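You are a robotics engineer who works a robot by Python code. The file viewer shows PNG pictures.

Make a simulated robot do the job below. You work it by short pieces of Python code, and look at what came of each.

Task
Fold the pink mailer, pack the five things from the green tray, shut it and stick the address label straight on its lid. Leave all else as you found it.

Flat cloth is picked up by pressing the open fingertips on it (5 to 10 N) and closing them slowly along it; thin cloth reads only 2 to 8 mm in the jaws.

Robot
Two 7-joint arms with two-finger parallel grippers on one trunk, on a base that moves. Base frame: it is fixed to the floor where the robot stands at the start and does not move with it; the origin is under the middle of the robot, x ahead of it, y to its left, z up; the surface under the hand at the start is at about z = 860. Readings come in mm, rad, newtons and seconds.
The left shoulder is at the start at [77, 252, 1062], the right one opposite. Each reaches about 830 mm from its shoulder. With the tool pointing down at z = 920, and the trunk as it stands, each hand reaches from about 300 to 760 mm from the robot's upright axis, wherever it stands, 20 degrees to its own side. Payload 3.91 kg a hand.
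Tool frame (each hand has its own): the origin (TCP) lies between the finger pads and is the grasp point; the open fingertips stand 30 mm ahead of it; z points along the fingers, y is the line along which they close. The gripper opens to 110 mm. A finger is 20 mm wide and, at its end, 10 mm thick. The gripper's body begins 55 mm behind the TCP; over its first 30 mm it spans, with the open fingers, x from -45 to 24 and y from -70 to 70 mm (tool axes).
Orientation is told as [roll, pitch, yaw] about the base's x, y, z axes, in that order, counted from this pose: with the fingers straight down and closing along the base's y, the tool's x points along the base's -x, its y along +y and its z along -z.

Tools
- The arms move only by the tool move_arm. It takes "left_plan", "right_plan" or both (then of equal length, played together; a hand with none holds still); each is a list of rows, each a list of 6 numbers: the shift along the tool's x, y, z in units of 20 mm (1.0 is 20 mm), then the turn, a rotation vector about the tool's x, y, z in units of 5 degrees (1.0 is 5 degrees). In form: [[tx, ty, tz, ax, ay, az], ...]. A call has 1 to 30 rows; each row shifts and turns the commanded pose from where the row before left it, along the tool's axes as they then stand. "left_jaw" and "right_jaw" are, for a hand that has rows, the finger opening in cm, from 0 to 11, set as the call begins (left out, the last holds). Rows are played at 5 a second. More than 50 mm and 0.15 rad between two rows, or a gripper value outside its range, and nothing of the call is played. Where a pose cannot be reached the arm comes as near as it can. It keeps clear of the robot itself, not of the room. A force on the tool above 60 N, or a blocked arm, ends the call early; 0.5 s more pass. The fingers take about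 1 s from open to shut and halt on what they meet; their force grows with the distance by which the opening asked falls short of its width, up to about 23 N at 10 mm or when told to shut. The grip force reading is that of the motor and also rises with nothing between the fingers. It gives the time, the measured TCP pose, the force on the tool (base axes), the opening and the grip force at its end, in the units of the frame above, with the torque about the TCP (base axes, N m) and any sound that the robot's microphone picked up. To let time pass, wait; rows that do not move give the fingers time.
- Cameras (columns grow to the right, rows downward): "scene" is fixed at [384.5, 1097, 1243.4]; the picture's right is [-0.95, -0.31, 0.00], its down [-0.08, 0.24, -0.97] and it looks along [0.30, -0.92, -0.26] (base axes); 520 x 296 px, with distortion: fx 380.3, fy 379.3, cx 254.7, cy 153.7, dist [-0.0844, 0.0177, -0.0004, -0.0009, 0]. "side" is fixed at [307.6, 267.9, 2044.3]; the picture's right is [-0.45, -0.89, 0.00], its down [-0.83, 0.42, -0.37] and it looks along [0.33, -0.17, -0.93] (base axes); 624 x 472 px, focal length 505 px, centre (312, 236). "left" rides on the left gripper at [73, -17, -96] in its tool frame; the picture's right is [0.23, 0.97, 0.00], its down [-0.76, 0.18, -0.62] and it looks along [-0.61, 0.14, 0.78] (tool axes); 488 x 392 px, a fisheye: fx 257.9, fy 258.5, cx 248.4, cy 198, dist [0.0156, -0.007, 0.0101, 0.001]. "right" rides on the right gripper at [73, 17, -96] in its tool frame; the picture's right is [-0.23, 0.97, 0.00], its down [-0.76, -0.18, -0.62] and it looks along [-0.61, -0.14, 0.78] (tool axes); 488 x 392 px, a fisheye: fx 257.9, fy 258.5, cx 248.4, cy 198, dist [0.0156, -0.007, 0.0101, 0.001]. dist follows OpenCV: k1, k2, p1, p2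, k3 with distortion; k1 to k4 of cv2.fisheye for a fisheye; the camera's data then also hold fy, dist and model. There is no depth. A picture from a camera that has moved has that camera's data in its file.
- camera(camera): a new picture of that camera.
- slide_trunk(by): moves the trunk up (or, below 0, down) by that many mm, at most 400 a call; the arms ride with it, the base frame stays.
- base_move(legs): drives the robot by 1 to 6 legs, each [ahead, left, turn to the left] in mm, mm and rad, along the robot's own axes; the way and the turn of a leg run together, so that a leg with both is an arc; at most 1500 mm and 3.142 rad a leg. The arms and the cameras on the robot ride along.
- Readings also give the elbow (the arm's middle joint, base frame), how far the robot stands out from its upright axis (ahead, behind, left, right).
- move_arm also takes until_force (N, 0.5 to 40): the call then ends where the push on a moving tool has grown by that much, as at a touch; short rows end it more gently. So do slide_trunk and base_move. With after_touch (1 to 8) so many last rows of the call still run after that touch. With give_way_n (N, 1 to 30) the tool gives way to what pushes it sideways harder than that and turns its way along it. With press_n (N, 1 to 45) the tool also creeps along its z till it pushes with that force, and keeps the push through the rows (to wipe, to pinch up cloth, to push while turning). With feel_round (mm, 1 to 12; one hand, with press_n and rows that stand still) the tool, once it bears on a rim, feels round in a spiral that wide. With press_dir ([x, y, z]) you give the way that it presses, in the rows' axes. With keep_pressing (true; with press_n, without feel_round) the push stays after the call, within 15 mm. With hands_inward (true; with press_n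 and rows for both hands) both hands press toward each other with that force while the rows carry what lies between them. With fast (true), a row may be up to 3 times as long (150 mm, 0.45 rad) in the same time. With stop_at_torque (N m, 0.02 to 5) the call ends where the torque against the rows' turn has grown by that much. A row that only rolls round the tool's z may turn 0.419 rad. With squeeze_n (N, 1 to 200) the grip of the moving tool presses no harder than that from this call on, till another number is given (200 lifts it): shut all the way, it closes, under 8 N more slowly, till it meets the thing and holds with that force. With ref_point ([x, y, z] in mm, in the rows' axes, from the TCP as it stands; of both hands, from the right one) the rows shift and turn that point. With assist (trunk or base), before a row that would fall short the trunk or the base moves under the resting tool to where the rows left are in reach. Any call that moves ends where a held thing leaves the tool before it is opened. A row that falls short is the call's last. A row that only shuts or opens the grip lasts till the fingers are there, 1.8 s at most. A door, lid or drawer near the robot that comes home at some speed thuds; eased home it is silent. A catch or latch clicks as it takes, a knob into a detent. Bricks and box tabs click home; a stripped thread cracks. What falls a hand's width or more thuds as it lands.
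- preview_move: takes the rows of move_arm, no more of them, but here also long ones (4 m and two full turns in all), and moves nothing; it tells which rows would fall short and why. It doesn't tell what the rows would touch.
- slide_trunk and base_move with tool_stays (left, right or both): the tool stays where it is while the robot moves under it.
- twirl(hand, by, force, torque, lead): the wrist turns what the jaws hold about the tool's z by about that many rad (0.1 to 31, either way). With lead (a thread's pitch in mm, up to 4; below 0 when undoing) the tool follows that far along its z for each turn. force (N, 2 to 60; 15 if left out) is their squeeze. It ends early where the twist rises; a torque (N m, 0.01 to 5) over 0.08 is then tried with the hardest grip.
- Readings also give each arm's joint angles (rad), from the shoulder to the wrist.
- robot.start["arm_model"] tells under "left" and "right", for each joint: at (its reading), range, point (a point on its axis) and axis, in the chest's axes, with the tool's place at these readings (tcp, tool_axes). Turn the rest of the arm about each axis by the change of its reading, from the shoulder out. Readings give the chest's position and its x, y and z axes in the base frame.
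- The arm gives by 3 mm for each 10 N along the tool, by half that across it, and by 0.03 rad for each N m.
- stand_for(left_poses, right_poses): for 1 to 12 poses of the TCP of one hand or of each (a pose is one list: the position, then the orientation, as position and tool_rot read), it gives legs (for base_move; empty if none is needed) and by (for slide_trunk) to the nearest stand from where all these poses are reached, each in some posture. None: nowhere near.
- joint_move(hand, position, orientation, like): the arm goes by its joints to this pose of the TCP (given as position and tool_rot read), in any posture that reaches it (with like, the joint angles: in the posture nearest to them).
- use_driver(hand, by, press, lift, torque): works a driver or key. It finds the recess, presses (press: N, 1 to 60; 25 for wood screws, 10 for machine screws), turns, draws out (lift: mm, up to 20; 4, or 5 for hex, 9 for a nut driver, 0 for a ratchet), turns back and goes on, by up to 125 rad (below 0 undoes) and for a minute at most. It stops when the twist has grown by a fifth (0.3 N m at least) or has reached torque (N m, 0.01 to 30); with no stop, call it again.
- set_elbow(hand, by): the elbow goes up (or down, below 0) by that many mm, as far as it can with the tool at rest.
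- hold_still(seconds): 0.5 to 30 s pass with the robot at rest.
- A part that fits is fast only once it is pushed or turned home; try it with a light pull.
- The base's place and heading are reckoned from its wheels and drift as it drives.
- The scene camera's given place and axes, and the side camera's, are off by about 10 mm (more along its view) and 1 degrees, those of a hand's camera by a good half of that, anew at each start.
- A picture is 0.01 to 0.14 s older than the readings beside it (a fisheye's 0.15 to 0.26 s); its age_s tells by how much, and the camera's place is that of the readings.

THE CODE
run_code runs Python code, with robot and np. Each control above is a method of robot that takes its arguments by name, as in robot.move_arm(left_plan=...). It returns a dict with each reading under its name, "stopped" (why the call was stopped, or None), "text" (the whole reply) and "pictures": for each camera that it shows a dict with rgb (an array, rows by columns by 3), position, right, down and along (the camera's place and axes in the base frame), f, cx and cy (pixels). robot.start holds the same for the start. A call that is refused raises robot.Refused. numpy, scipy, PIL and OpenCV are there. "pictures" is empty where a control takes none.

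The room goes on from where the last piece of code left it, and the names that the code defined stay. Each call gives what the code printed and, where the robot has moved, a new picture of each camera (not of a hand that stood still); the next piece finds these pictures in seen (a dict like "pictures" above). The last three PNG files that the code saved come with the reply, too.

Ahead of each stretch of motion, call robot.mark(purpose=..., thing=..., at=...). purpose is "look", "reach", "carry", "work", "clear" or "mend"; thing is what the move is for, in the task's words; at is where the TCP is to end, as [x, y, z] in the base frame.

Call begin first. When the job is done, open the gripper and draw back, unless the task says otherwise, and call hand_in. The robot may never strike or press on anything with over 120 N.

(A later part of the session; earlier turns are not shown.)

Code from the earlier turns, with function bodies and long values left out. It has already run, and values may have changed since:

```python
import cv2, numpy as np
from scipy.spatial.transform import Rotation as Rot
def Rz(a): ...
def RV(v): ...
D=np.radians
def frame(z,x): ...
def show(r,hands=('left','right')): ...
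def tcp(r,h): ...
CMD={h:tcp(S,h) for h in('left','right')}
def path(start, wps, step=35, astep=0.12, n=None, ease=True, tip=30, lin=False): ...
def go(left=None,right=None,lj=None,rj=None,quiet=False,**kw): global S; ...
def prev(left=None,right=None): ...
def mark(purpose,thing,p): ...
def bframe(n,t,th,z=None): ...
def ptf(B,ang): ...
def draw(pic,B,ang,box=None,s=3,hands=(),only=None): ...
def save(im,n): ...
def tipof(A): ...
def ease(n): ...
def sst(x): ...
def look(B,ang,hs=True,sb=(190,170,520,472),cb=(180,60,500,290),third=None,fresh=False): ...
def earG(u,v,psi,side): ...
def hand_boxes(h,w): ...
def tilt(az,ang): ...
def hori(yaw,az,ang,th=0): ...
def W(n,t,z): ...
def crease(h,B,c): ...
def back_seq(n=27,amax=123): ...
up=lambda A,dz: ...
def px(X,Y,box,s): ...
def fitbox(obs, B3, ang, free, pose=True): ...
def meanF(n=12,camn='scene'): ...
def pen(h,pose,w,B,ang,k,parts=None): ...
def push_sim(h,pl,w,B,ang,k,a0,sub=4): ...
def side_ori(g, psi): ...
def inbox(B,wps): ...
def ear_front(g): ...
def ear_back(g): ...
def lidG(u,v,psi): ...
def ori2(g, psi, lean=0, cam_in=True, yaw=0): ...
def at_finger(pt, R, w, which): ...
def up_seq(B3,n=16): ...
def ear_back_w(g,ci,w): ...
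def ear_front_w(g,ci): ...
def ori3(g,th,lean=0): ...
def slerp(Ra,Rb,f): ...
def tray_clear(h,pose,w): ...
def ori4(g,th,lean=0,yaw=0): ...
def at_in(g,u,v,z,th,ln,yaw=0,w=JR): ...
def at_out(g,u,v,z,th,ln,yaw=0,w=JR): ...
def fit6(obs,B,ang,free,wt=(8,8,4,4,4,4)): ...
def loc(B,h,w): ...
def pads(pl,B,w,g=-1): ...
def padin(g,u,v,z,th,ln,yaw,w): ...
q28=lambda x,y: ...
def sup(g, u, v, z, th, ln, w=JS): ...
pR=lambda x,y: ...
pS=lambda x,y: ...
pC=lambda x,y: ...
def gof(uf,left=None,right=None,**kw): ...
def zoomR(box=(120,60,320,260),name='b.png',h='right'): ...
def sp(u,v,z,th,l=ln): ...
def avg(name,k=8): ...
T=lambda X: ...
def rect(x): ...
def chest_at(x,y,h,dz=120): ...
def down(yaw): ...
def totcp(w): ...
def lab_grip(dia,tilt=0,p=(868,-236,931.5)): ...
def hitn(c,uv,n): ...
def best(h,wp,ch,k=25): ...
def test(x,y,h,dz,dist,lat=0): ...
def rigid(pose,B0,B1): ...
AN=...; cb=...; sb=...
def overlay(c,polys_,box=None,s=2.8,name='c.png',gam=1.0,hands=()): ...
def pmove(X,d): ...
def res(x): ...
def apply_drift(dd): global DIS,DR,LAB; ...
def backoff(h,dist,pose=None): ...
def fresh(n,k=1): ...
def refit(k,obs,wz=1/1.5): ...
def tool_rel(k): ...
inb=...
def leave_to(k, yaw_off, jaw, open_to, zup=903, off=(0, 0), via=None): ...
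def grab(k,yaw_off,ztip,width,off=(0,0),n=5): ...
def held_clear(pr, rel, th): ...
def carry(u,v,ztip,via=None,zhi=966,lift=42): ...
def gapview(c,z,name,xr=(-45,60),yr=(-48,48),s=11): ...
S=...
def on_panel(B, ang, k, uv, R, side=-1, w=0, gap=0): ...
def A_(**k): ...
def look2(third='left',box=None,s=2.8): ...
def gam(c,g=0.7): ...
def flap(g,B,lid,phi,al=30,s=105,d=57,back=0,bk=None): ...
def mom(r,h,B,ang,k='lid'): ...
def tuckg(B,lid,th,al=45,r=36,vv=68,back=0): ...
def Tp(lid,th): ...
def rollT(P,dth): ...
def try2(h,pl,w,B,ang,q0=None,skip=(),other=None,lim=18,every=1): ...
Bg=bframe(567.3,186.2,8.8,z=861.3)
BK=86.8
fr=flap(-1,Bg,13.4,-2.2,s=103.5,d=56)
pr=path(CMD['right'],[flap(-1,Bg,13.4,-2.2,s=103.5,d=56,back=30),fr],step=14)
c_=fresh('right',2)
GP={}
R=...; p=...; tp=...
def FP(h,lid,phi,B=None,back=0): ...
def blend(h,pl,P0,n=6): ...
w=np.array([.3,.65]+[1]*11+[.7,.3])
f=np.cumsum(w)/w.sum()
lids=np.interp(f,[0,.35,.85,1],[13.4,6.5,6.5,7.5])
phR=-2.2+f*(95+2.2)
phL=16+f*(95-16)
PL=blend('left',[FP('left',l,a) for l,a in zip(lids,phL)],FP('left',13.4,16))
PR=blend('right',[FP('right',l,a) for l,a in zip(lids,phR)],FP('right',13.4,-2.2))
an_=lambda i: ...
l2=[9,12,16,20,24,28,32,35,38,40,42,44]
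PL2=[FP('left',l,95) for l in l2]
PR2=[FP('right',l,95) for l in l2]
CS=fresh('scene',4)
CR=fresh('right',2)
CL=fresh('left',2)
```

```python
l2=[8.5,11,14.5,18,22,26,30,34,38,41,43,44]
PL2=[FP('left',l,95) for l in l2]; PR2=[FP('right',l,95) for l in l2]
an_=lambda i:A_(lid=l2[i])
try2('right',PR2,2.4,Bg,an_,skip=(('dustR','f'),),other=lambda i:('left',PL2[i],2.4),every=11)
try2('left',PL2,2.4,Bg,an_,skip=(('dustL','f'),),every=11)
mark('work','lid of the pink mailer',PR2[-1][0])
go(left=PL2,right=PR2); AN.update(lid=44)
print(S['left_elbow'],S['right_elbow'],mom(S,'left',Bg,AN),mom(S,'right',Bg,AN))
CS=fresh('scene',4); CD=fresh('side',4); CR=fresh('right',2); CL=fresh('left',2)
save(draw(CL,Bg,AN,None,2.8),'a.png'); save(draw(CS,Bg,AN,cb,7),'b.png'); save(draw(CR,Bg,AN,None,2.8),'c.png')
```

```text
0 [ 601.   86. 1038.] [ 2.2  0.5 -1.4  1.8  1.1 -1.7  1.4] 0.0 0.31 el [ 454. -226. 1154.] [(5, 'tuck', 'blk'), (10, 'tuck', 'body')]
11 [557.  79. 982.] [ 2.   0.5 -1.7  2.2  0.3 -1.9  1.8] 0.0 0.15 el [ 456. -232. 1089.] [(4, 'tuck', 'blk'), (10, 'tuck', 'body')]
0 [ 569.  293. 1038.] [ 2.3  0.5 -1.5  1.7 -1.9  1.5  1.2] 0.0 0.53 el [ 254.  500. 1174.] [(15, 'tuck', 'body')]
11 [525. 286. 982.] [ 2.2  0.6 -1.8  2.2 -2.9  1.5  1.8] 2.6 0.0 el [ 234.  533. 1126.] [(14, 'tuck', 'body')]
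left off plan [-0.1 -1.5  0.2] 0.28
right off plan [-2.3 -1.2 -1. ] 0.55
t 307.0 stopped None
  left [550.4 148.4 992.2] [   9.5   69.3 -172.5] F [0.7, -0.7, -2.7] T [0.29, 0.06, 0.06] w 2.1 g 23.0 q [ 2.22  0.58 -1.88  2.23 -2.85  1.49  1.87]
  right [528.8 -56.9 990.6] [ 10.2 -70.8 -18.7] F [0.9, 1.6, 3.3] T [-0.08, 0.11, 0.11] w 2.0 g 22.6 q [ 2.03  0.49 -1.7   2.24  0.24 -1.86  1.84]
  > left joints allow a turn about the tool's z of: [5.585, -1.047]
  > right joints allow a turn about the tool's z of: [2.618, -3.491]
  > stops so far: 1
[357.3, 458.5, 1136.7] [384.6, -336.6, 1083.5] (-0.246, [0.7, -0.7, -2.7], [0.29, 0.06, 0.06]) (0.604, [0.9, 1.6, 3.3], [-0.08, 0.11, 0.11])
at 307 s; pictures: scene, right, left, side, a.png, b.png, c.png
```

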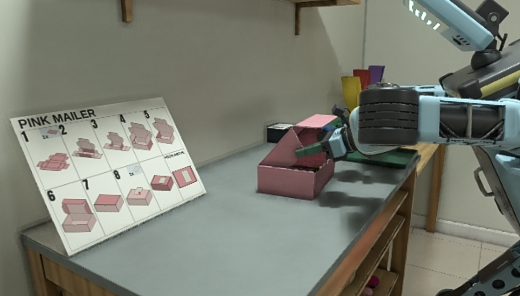

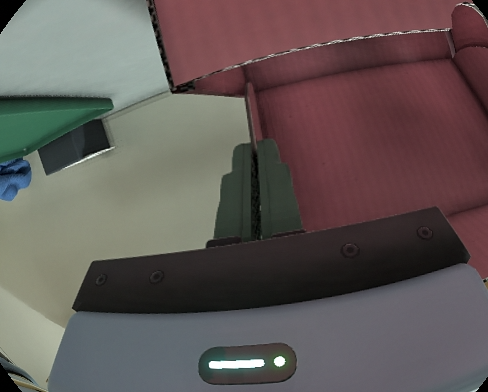

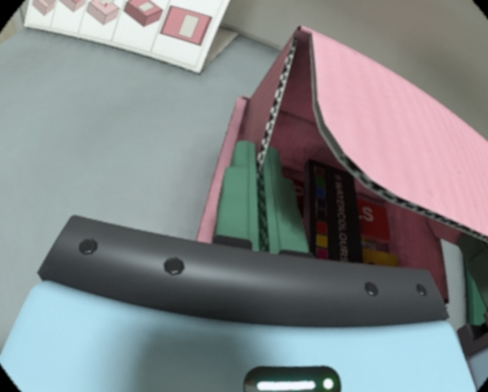

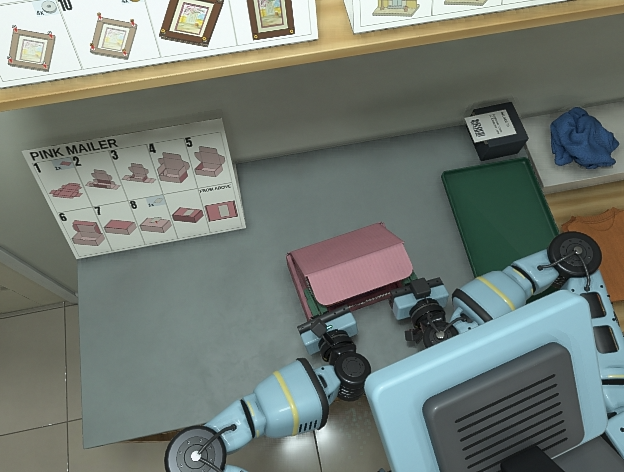

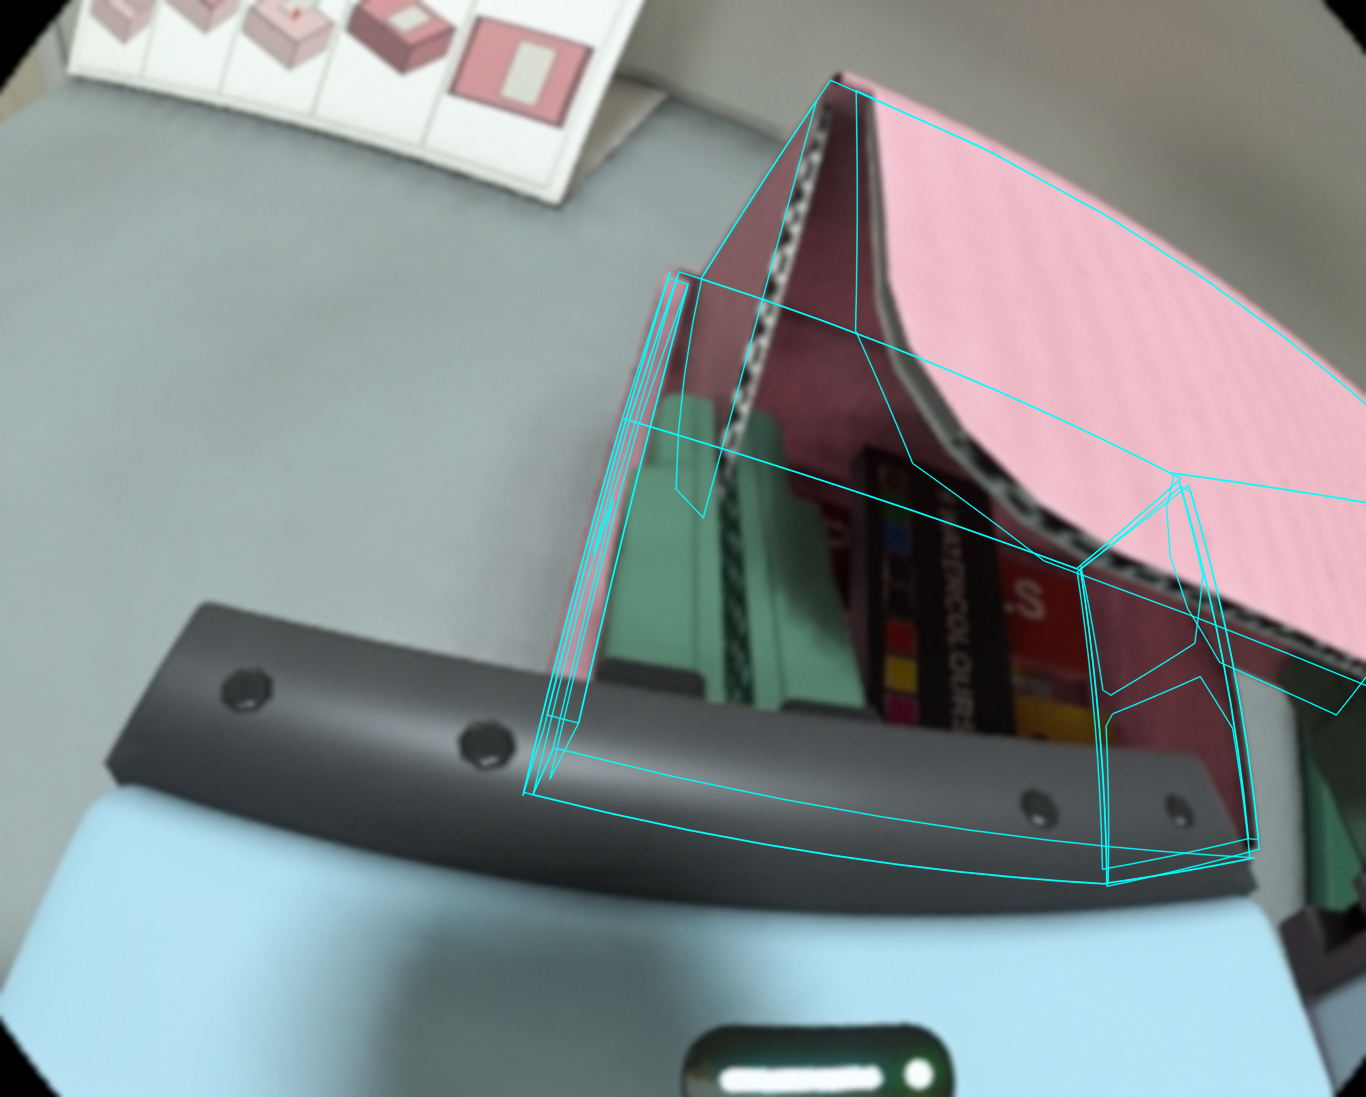

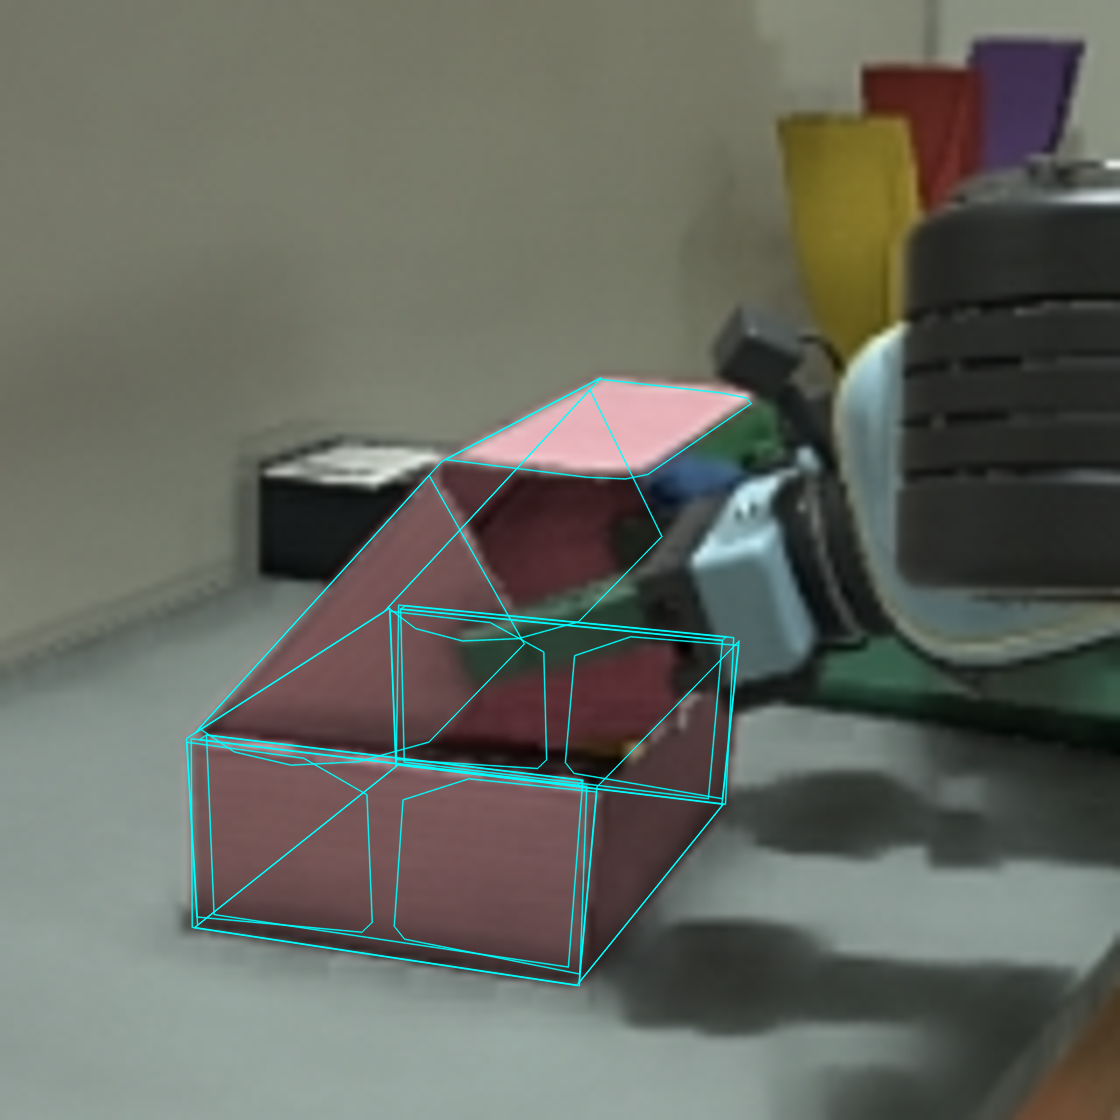

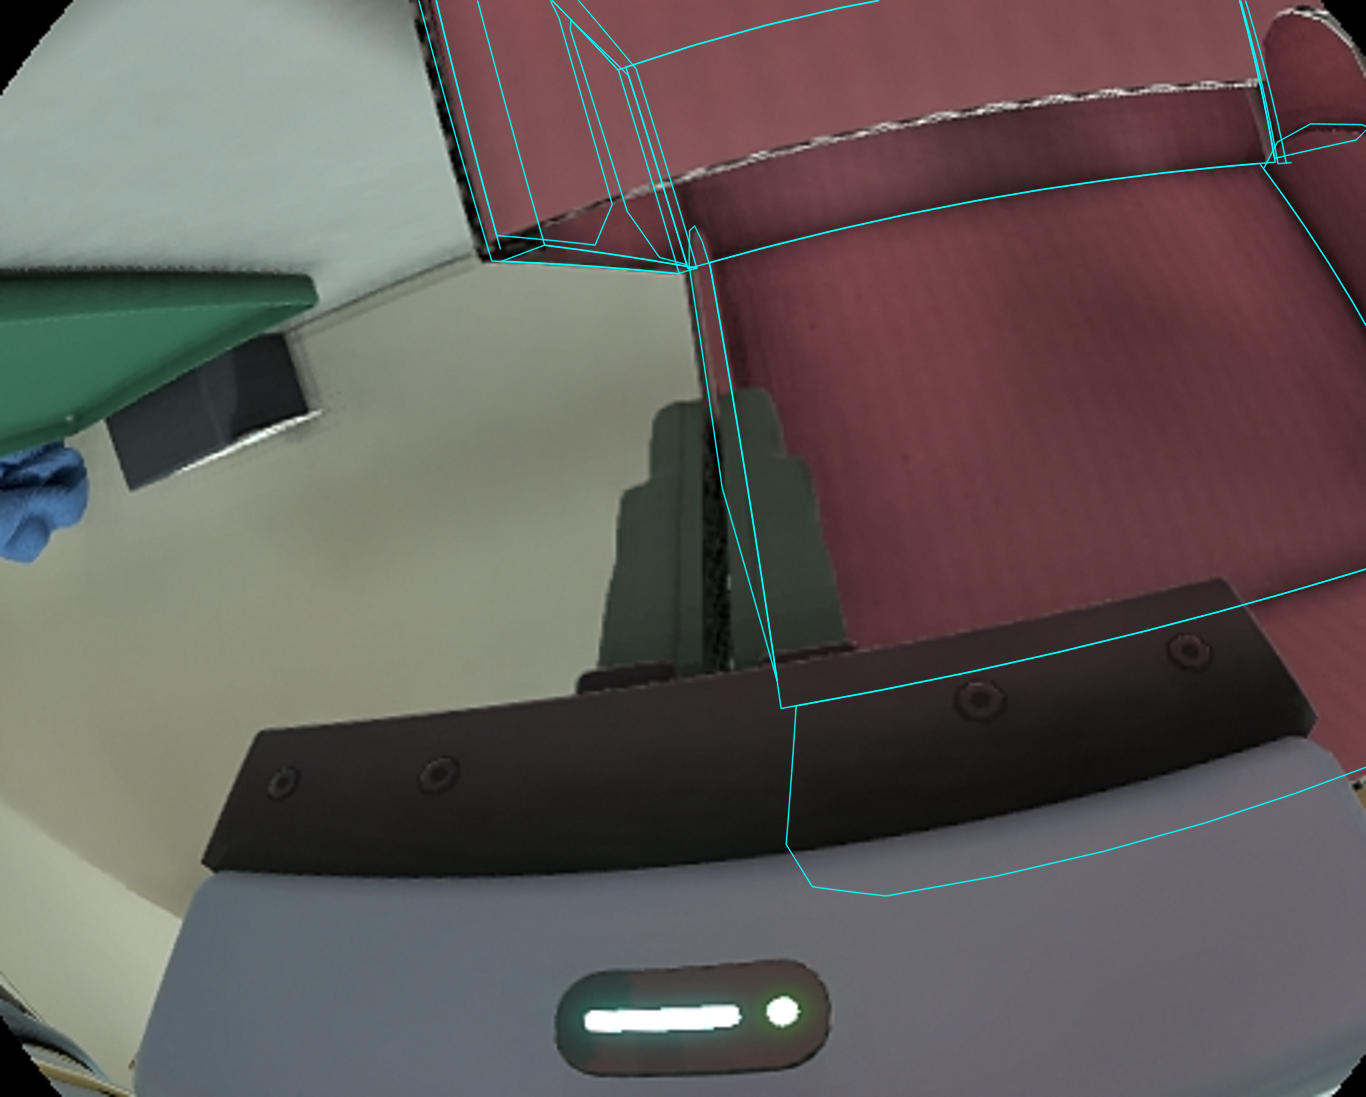

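```python
Bg=bframe(566.0,186.0,8.1,z=861.3)
save(draw(CD,Bg,AN,sb,6),'b.png'); save(draw(CS,Bg,AN,cb,7),'a.png')
bx_=lambda p:(Bg[1].T@(p-Bg[0])).round(1)
tL,RL=tipof(CMD['left']); print(bx_(tL),(Bg[1].T@RL).round(2))
def oriL(lean,tilt=0,yaw=0):
    # camera on the far side; lean: top of the hand toward the robot; tilt: top toward the left
    z=np.array([np.sin(D(lean)),-np.sin(D(tilt))*np.cos(D(lean)),-np.cos(D(tilt))*np.cos(D(lean))])
    x=np.array([1.,0,0]); x=x-z*(x@z); x/=np.linalg.norm(x)
    return Bg[1]@Rz(D(yaw))@frame(z,x)
RLp=oriL(12,8)
def Lpress(lid,s=95,v=45,gap=0,R=None): return on_panel(Bg,A_(lid=lid),'lid',(157+s,v),RLp if R is None else R,gap=gap)
print([bx_(Lpress(l)[0]) for l in (44,55,70,93)])
w1=(tL-RL[:,2]*30,RL)
w2=(tL-RL[:,2]*34+Bg[1]@np.array([0,40,6]),slerp(RL,RLp,0.1))
w3=(inb(-30,152,178),slerp(RL,RLp,0.5))
w4=(inb(18,125,205),slerp(RL,RLp,0.85))
w5=(inb(44,68,182),RLp)
w6=Lpress(44,gap=6)
PLa=path(CMD['left'],[w1,w2,w3,w4,w5,w6],step=20,astep=0.12); print(len(PLa))
qL=try2('left',PLa,16,Bg,AN,other=('right',CMD['right'],2.4),every=2)
r=prev(left=PLa)
```

```text
[-26.6 104.8 120.3] [[ 0.34  0.08  0.94]
 [ 0.08 -1.    0.05]
 [ 0.94  0.06 -0.35]]
[array([ 32. ,  39.1, 153.6]), array([ 19.3,  38.3, 140.7]), array([  6.3,  37.7, 119.6]), array([-2.5, 37.3, 82.5])]
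19
0 [517. 284. 984.] [ 2.2  0.6 -1.9  2.3 -2.9  1.5  1.9] 0.0 0.01 el [ 234.  532. 1134.] [(7, 'dustL', 'f+'), (7, 'dustL', 'f-'), (12, 'dustL', 'F+')]
2 [496. 284. 994.] [ 2.2  0.6 -1.8  2.3 -2.8  1.6  1.8] 0.0 0.05 el [ 227.  539. 1132.] [(8, 'dustL', 'f+'), (12, 'dustL', 'f-')]
4 [ 488.  320. 1000.] [ 2.1  0.8 -1.7  2.4 -2.7  1.5  1.7] 0.0 0.15 el [ 187.  574. 1118.] []
6 [ 498.  327. 1020.] [ 2.2  0.8 -1.5  2.2 -2.3  1.4  1.4] 0.0 0.28 el [ 182.  576. 1133.] []
8 [ 518.  333. 1042.] [ 2.2  0.7 -1.4  2.  -2.   1.4  1.2] 0.0 0.52 el [ 194.  565. 1152.] []
10 [ 550.  323. 1062.] [ 2.3  0.6 -1.4  1.7 -1.7  1.5  1. ] 0.0 0.55 el [ 227.  531. 1176.] [(14, 'dustL', 'f+'), (14, 'lid', 'f+'), (18, 'tuck', 'f+')]
12 [ 575.  303. 1065.] [ 2.4  0.4 -1.5  1.4 -1.5  1.5  0.9] 0.0 0.5 el [ 257.  490. 1192.] []
14 [ 595.  273. 1051.] [ 2.3  0.3 -1.5  1.2 -1.5  1.5  0.8] 0.0 0.5 el [ 281.  451. 1193.] []
16 [ 601.  245. 1033.] [ 2.3  0.2 -1.6  1.1 -1.4  1.5  0.8] 0.0 0.51 el [ 293.  427. 1188.] []
18 [ 597.  230. 1019.] [ 2.3  0.2 -1.6  1.2 -1.4  1.5  0.9] 0.0 0.53 el [ 296.  425. 1182.] [(6, 'lid', 'f-'), (8, 'lid', 'f+'), (17, 'lid', 'F-')]
every row is in reach
at 307 s; pictures: scene, side, b.png, a.png
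```

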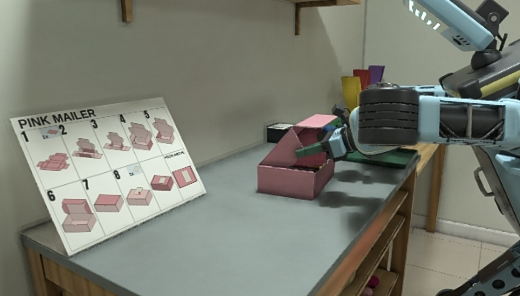

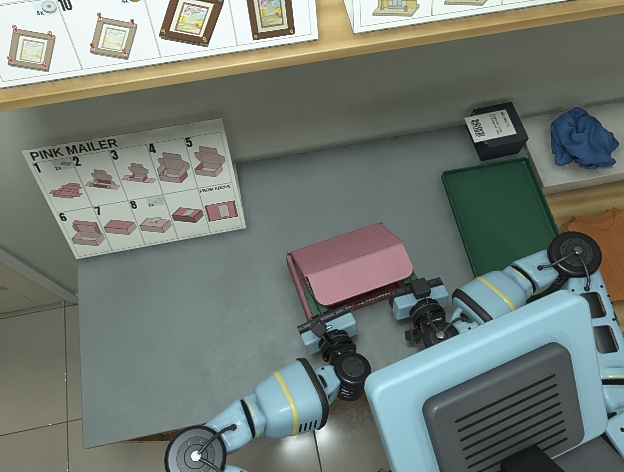

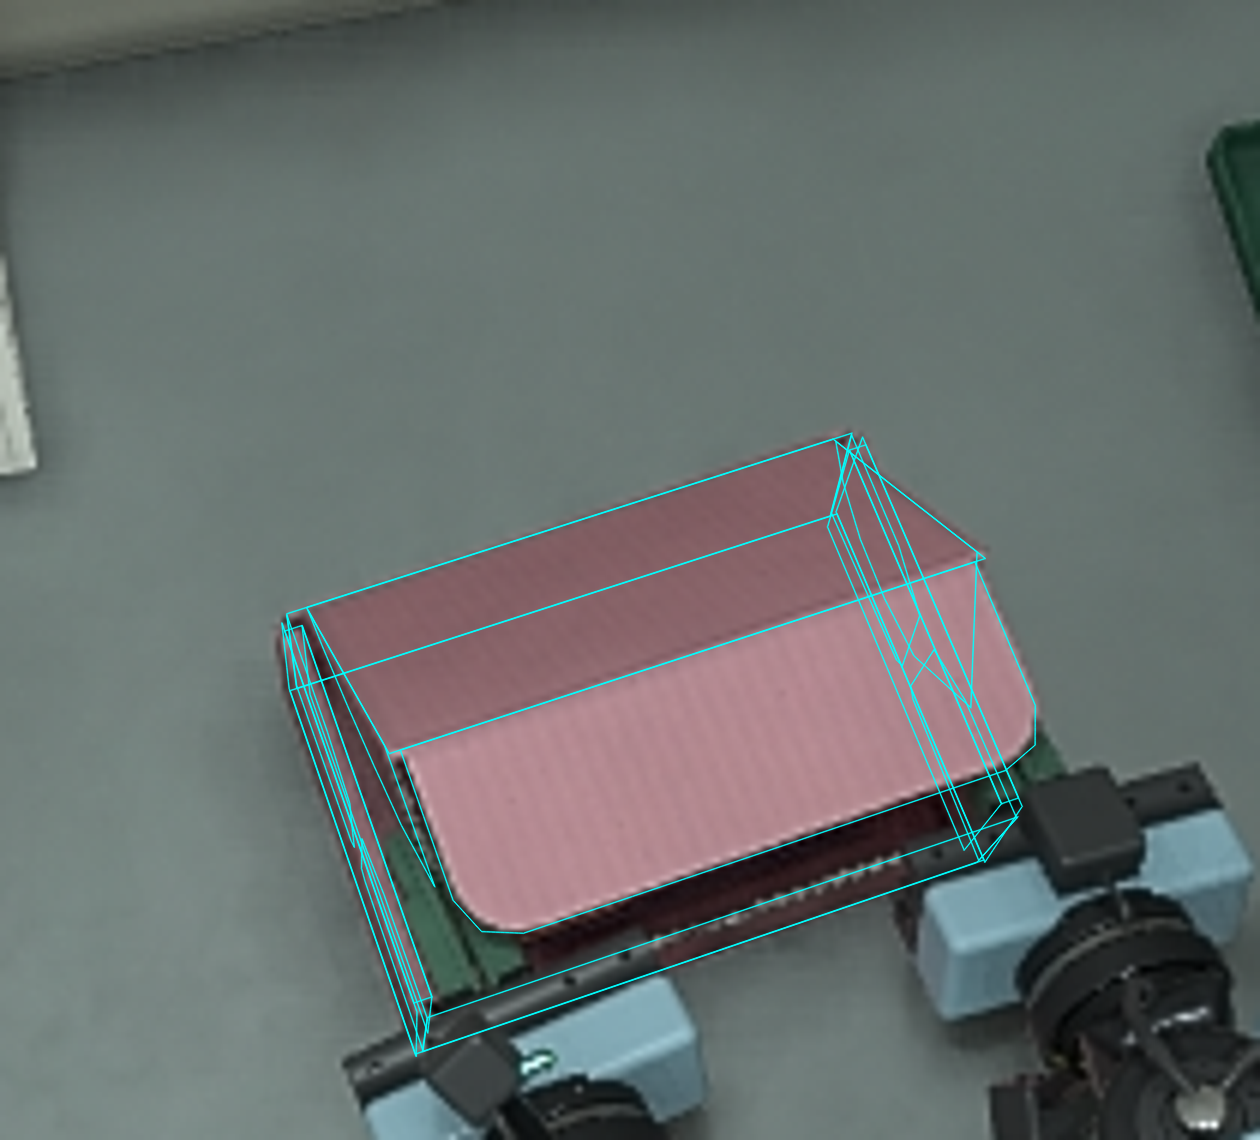

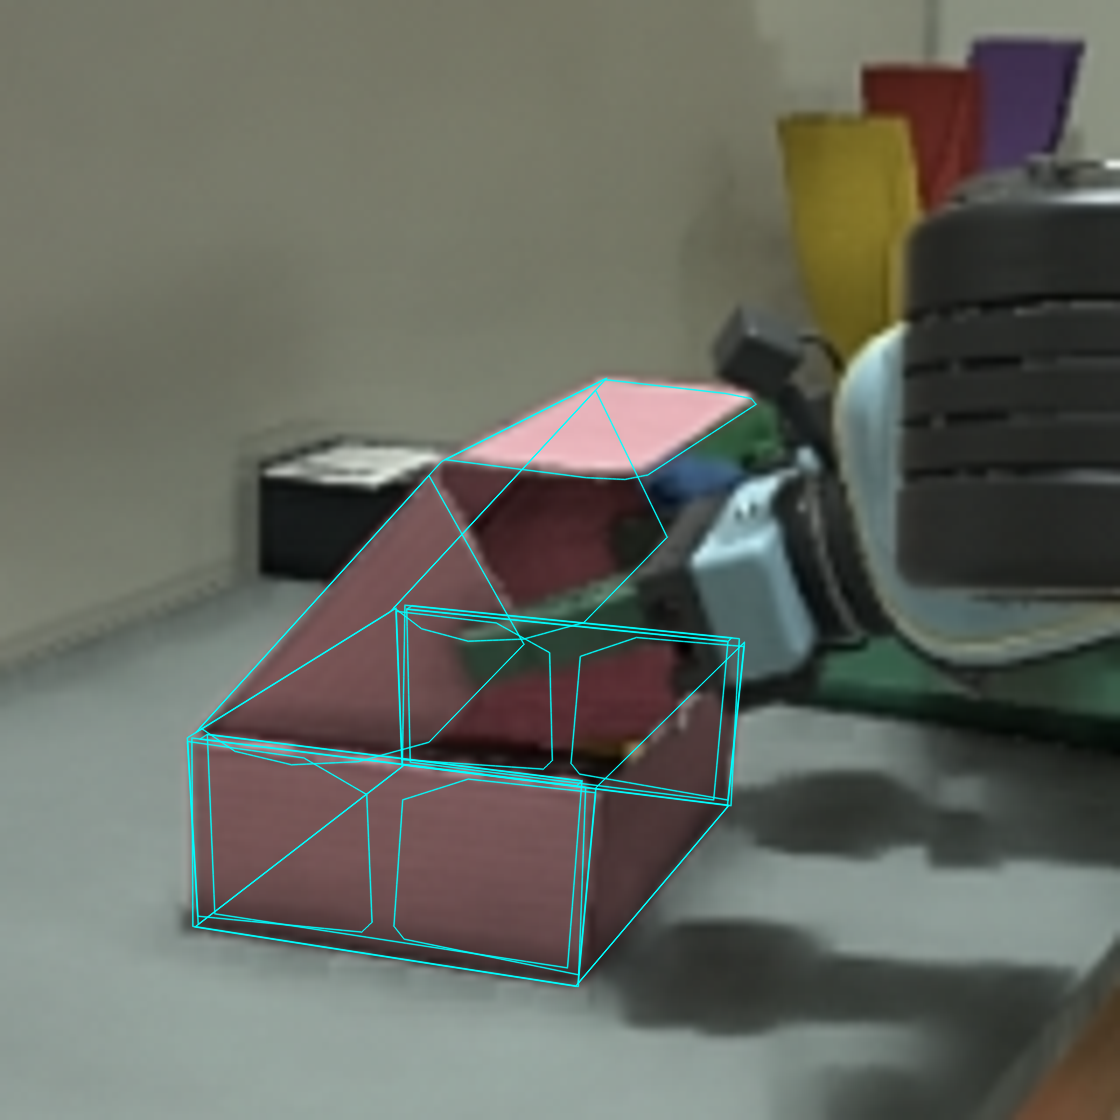

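```python
RLp=oriL(12,0)
def Lpress(lid,s=95,v=45,gap=0,R=None): return on_panel(Bg,A_(lid=lid),'lid',(157+s,v),RLp if R is None else R,gap=gap,w=22)
w1=(tL-RL[:,2]*34,RL)
w2=(tL-RL[:,2]*38+Bg[1]@np.array([0,42,6]),slerp(RL,RLp,0.1))
w3=(inb(-30,160,178),slerp(RL,RLp,0.5))
w4=(inb(22,130,205),slerp(RL,RLp,0.85))
w5=(inb(46,70,182),RLp)
w6=Lpress(44,gap=3)
PLa=[CMD['left']]*2+path(CMD['left'],[w1,w2,w3,w4,w5,w6],step=20,astep=0.12); print(len(PLa))
qL=try2('left',PLa,22,Bg,A_(dustL=88.5),other=('right',CMD['right'],2.4),every=3)
r=prev(left=PLa)
if 'every row' in r['text']:
    mark('reach','lid of the pink mailer',PLa[-1][0])
    go(left=PLa,lj=22); AN['dustL']=88.5; show(S,('right',))
    look2('left')
```

```text
21
0 [525. 286. 982.] [ 2.2  0.6 -1.9  2.2 -2.9  1.5  1.9] 0.0 0.01 el [ 235.  532. 1132.] [(2, 'dustL', 'f-'), (3, 'dustL', 'F-'), (14, 'tuck', 'body')]
3 [500. 280. 990.] [ 2.2  0.6 -1.8  2.3 -2.8  1.6  1.8] 0.0 0.01 el [ 232.  534. 1129.] [(3, 'dustL', 'f-'), (18, 'dustL', 'f+')]
6 [ 484.  320. 1000.] [ 2.2  0.8 -1.7  2.4 -2.7  1.5  1.7] 0.0 0.13 el [ 188.  573. 1121.] []
9 [ 506.  338. 1032.] [ 2.2  0.8 -1.5  2.1 -2.1  1.4  1.3] 0.0 0.39 el [ 187.  570. 1150.] []
12 [ 551.  331. 1061.] [ 2.4  0.6 -1.5  1.7 -1.7  1.5  1. ] 0.0 0.5 el [ 231.  522. 1187.] [(18, 'dustL', 'f+'), (18, 'lid', 'f+')]
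15 [ 587.  293. 1060.] [ 2.4  0.3 -1.6  1.2 -1.5  1.6  0.8] 0.0 0.45 el [ 275.  453. 1207.] []
18 [ 601.  249. 1032.] [ 2.4  0.2 -1.6  1.1 -1.5  1.6  0.8] 0.0 0.45 el [ 298.  406. 1199.] []
20 [ 594.  235. 1016.] [ 2.4  0.2 -1.6  1.1 -1.5  1.5  0.9] 0.0 0.47 el [ 299.  408. 1193.] [(4, 'lid', 'f+'), (4, 'lid', 'f-'), (15, 'lid', 'F+')]
every row is in reach
left off plan [1.2 1.2 2.9] 0.35
t 311.8 stopped None
  left [ 628.5   84.1 1048.2] [ -0.1  12.  173.5] F [-0.4, -0.1, -0.4] T [0.02, -0.04, 0.0] w 22.0 g 0.1 q [ 2.37  0.16 -1.66  1.13 -1.45  1.51  0.84]
  > left joints allow a turn about the tool's z of: [3.84, -2.094]
  > stops so far: 1
t 311.8 stopped None
  right [528.9 -56.7 990.4] [ 10.  -70.9 -18.8] F [-1.3, 0.8, 2.1] T [-0.05, -0.03, 0.08] w 2.0 g 23.0 q [ 2.04  0.48 -1.71  2.24  0.24 -1.87  1.85]
  > left joints allow a turn about the tool's z of: [3.84, -2.094]
  > stops so far: 1
at 312 s; pictures: scene, left, side, a.png, b.png, c.png
```

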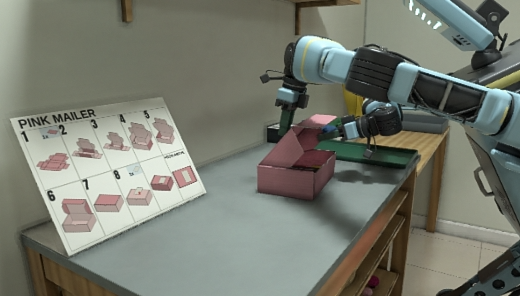

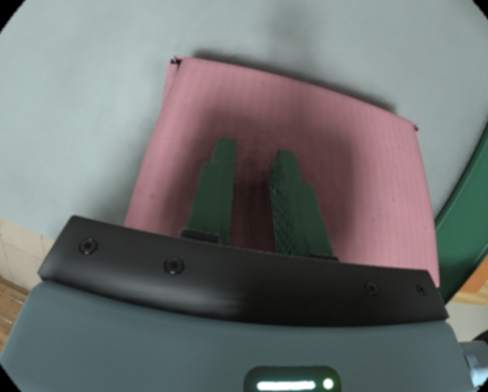

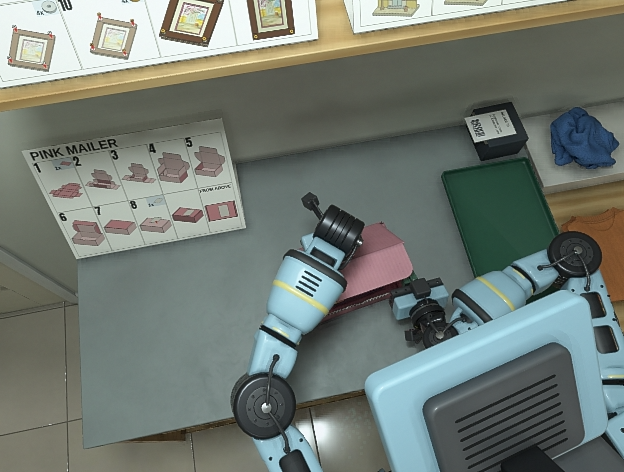

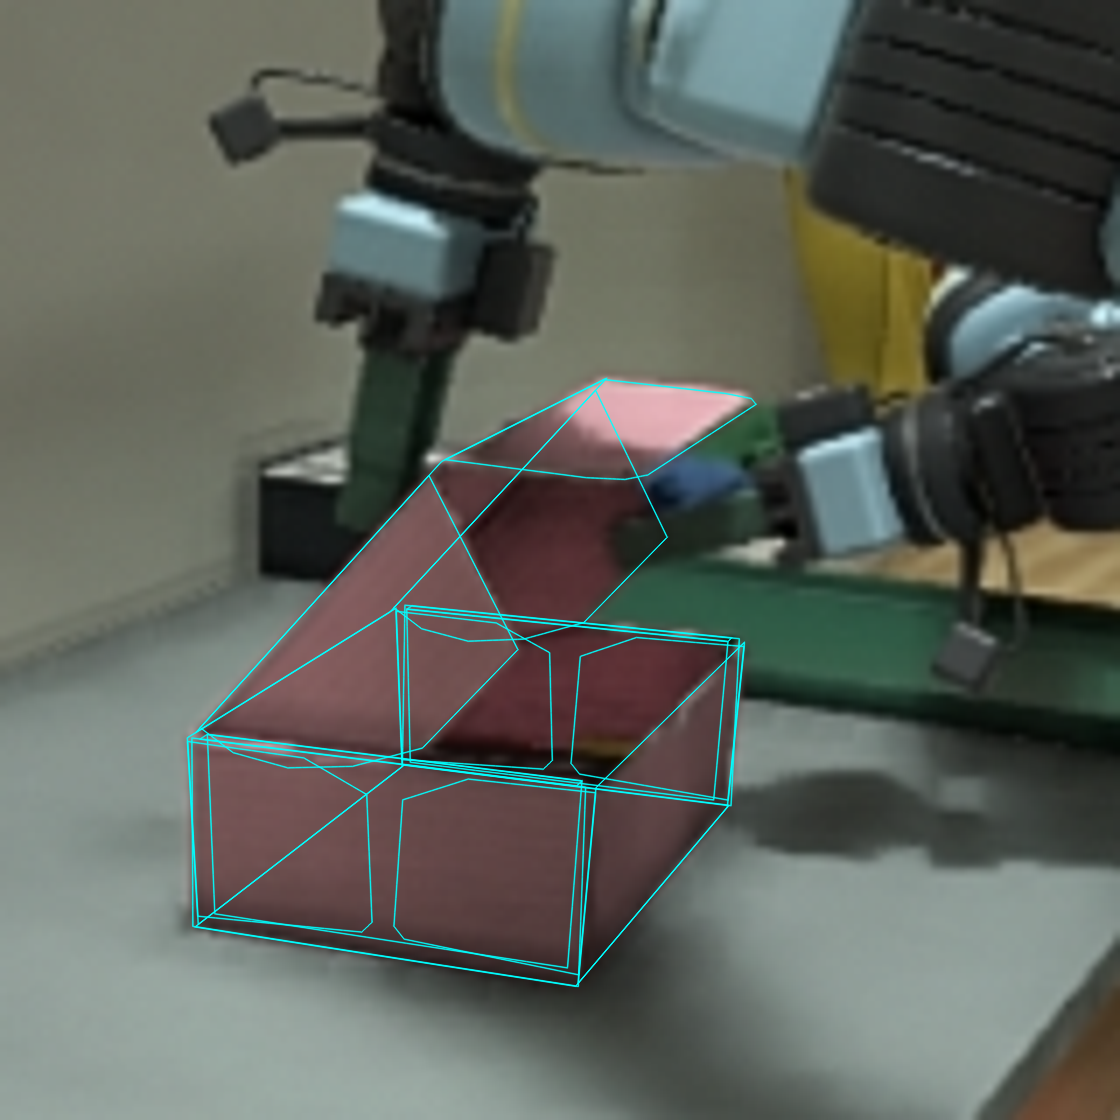

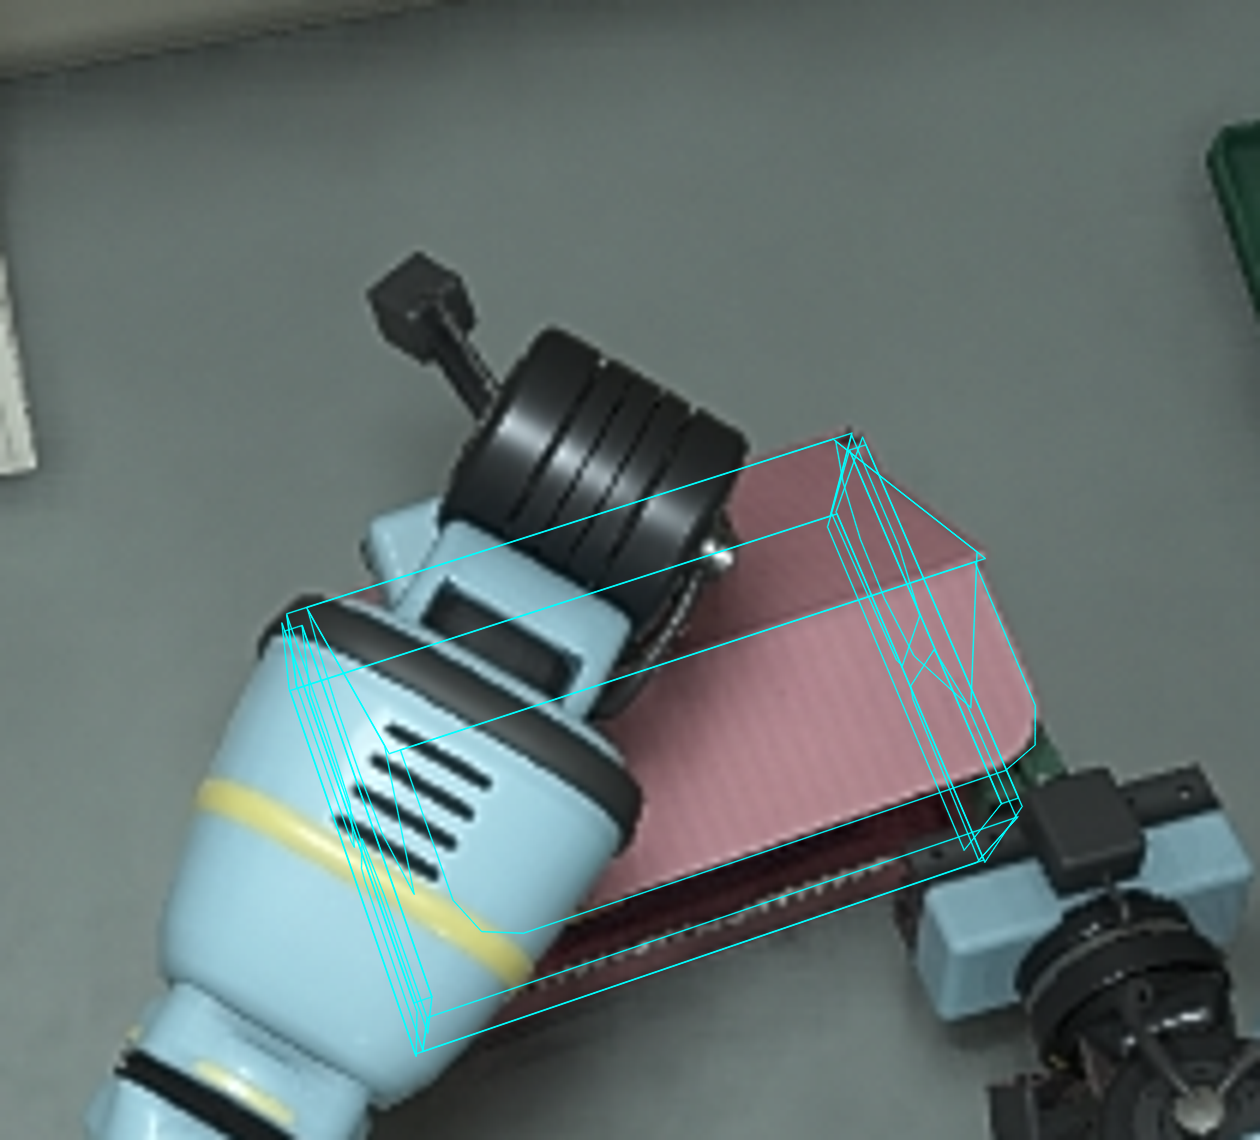

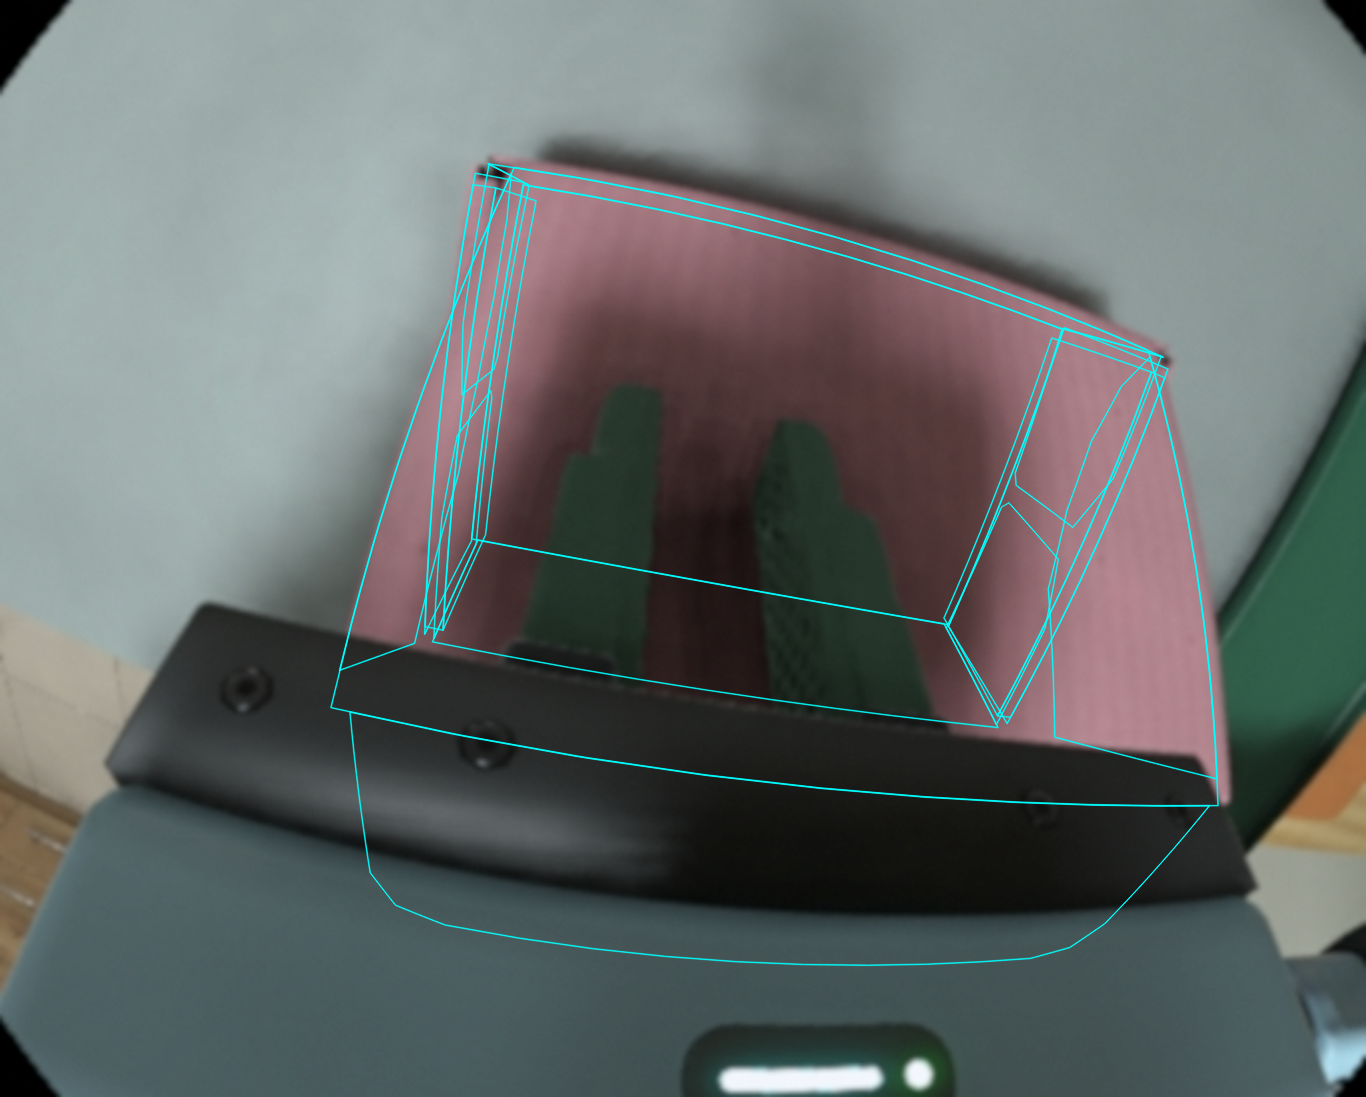

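```python
eL=tcp(S,'left')[0]-CMD['left'][0]; print(eL.round(1))
def LP(lid,gap=0,s=95):
    p,R=totcp([Lpress(lid,s=s,gap=gap)])[0]; return (p-0.7*eL,R)
def Rpush(lid,th,R,rc=49,v=-25,gap=0,w=0):
    a=A_(lid=lid,tuck=th); p,Rp=ptf(Bg,a)['tuck']; k=np.tanh(8*(R[:,0]@(-Rp[:,2])))
    return on_panel(Bg,a,'tuck',(311.5+rc-10*k,v),R,gap=gap,w=w)
key=np.array([(55,52),(55.5,60),(57,72),(58.5,85),(60,97),(61.5,104),(63,106),(67,106),(71,106)],float)
tR,RR=tipof(CMD['right'])
for tilt,lean in ((0,38),(12,38)):
    Rt=Bg[1]@ori3(-1,tilt,lean)
    w1=(tR-RR[:,2]*34,RR); w2=(inb(-100,-108,148),slerp(RR,Rt,0.15)); w3=(inb(-135,-85,180),slerp(RR,Rt,0.55)); w4=(inb(-118,-42,196),slerp(RR,Rt,0.92)); w5=Rpush(55,52,Rt,gap=8)
    PRa=path(CMD['right'],[w1,w2,w3,w4,w5],step=18,astep=0.12); print('tilt',tilt,len(PRa),bx_(w5[0]))
    la=np.interp(np.arange(len(PRa)),[0,4,len(PRa)-3],[44,44,55])
    q=try2('right',PRa,22,Bg,lambda i:A_(lid=la[i],dustR=88.5),other=lambda i:('left',LP(la[i]),22),every=3)
    PRb=totcp([Rpush(l,t,Rt) for l,t in key])
    try2('right',PRb,0,Bg,lambda i:A_(lid=key[i][0],tuck=key[i][1],dustR=88.5),q0=q,skip=(('tuck','f'),),other=lambda i:('left',LP(key[i][0]),22),every=2)
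```

```text
[1.5 0.9 2.9]
tilt 0 15 [-89.7 -25.  174.5]
0 [551.  78. 984.] [ 2.   0.5 -1.7  2.3  0.3 -1.9  1.8] 0.0 0.13 el [ 455. -231. 1087.] [(2, 'dustR', 'f-'), (5, 'dustR', 'F-'), (8, 'tuck', 'blk')]
3 [508.  71. 999.] [ 2.2  0.4 -1.8  2.4  0.5 -2.   2. ] 0.0 0.04 el [ 457. -214. 1133.] []
6 [ 464.   67. 1022.] [ 2.5  0.4 -1.8  2.4  0.9 -1.8  2.2] 0.0 0.06 el [ 434. -200. 1231.] []
9 [ 445.  100. 1050.] [ 2.6  0.3 -1.7  2.3  1.2 -1.7  2.1] 0.0 0.23 el [ 424. -191. 1255.] []
12 [ 467.  140. 1050.] [ 2.5  0.3 -1.6  2.   1.3 -1.7  1.9] 0.0 0.35 el [ 429. -171. 1244.] []
14 [ 481.  149. 1036.] [ 2.5  0.3 -1.6  2.   1.3 -1.6  1.8] 0.0 0.37 el [ 434. -166. 1231.] [(9, 'tuck', 'f+'), (9, 'tuck', 'f-')]
0 [ 483.  149. 1028.] [ 2.5  0.3 -1.6  2.   1.3 -1.6  1.8] 0.0 0.38 el [ 436. -165. 1226.] []
2 [ 488.  150. 1003.] [ 2.4  0.3 -1.7  2.   1.2 -1.6  1.8] 0.0 0.4 el [ 442. -164. 1210.] []
4 [498. 151. 983.] [ 2.4  0.3 -1.7  2.   1.2 -1.6  1.8] 0.0 0.41 el [ 446. -163. 1194.] []
6 [501. 152. 973.] [ 2.3  0.3 -1.7  2.   1.1 -1.6  1.8] 0.0 0.42 el [ 448. -163. 1186.] []
8 [497. 151. 953.] [ 2.3  0.3 -1.7  2.   1.1 -1.6  1.9] 0.0 0.42 el [ 451. -160. 1174.] [(6, 'front', 'f+'), (6, 'front', 'f-')]
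tilt 12 16 [-89.7 -17.2 176.3]
0 [552.  78. 983.] [ 2.   0.5 -1.7  2.2  0.3 -1.9  1.8] 0.0 0.13 el [ 455. -231. 1086.] [(2, 'dustR', 'f-'), (5, 'dustR', 'F-'), (8, 'tuck', 'blk')]
3 [511.  72. 998.] [ 2.2  0.4 -1.8  2.4  0.4 -2.   2. ] 0.0 0.04 el [ 457. -217. 1124.] []
6 [ 469.   66. 1018.] [ 2.4  0.4 -1.8  2.5  0.8 -1.9  2.2] 0.0 0.04 el [ 441. -212. 1212.] []
9 [ 444.   91. 1046.] [ 2.5  0.4 -1.6  2.4  1.1 -1.7  2.1] 0.0 0.12 el [ 432. -216. 1234.] []
12 [ 459.  134. 1056.] [ 2.4  0.4 -1.5  2.2  1.2 -1.6  2. ] 0.0 0.34 el [ 438. -205. 1221.] []
15 [ 480.  156. 1038.] [ 2.4  0.4 -1.5  2.1  1.2 -1.6  1.9] 0.0 0.44 el [ 445. -192. 1201.] [(7, 'tuck', 'f-'), (13, 'tuck', 'f+')]
0 [ 482.  157. 1030.] [ 2.4  0.4 -1.5  2.1  1.2 -1.6  1.9] 0.0 0.44 el [ 446. -192. 1196.] []
2 [ 487.  158. 1005.] [ 2.3  0.4 -1.6  2.1  1.1 -1.5  1.9] 0.0 0.44 el [ 451. -191. 1178.] []
4 [497. 158. 985.] [ 2.3  0.4 -1.6  2.1  1.  -1.5  1.9] 0.0 0.45 el [ 454. -193. 1161.] []
6 [501. 157. 974.] [ 2.2  0.4 -1.6  2.1  1.  -1.5  1.9] 0.0 0.45 el [ 456. -195. 1151.] []
8 [497. 154. 953.] [ 2.2  0.4 -1.6  2.1  1.  -1.5  1.9] 0.0 0.43 el [ 457. -196. 1136.] [(5, 'front', 'f-'), (7, 'front', 'f+')]
at 312 s; pictures: none, as the robot has not moved
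```

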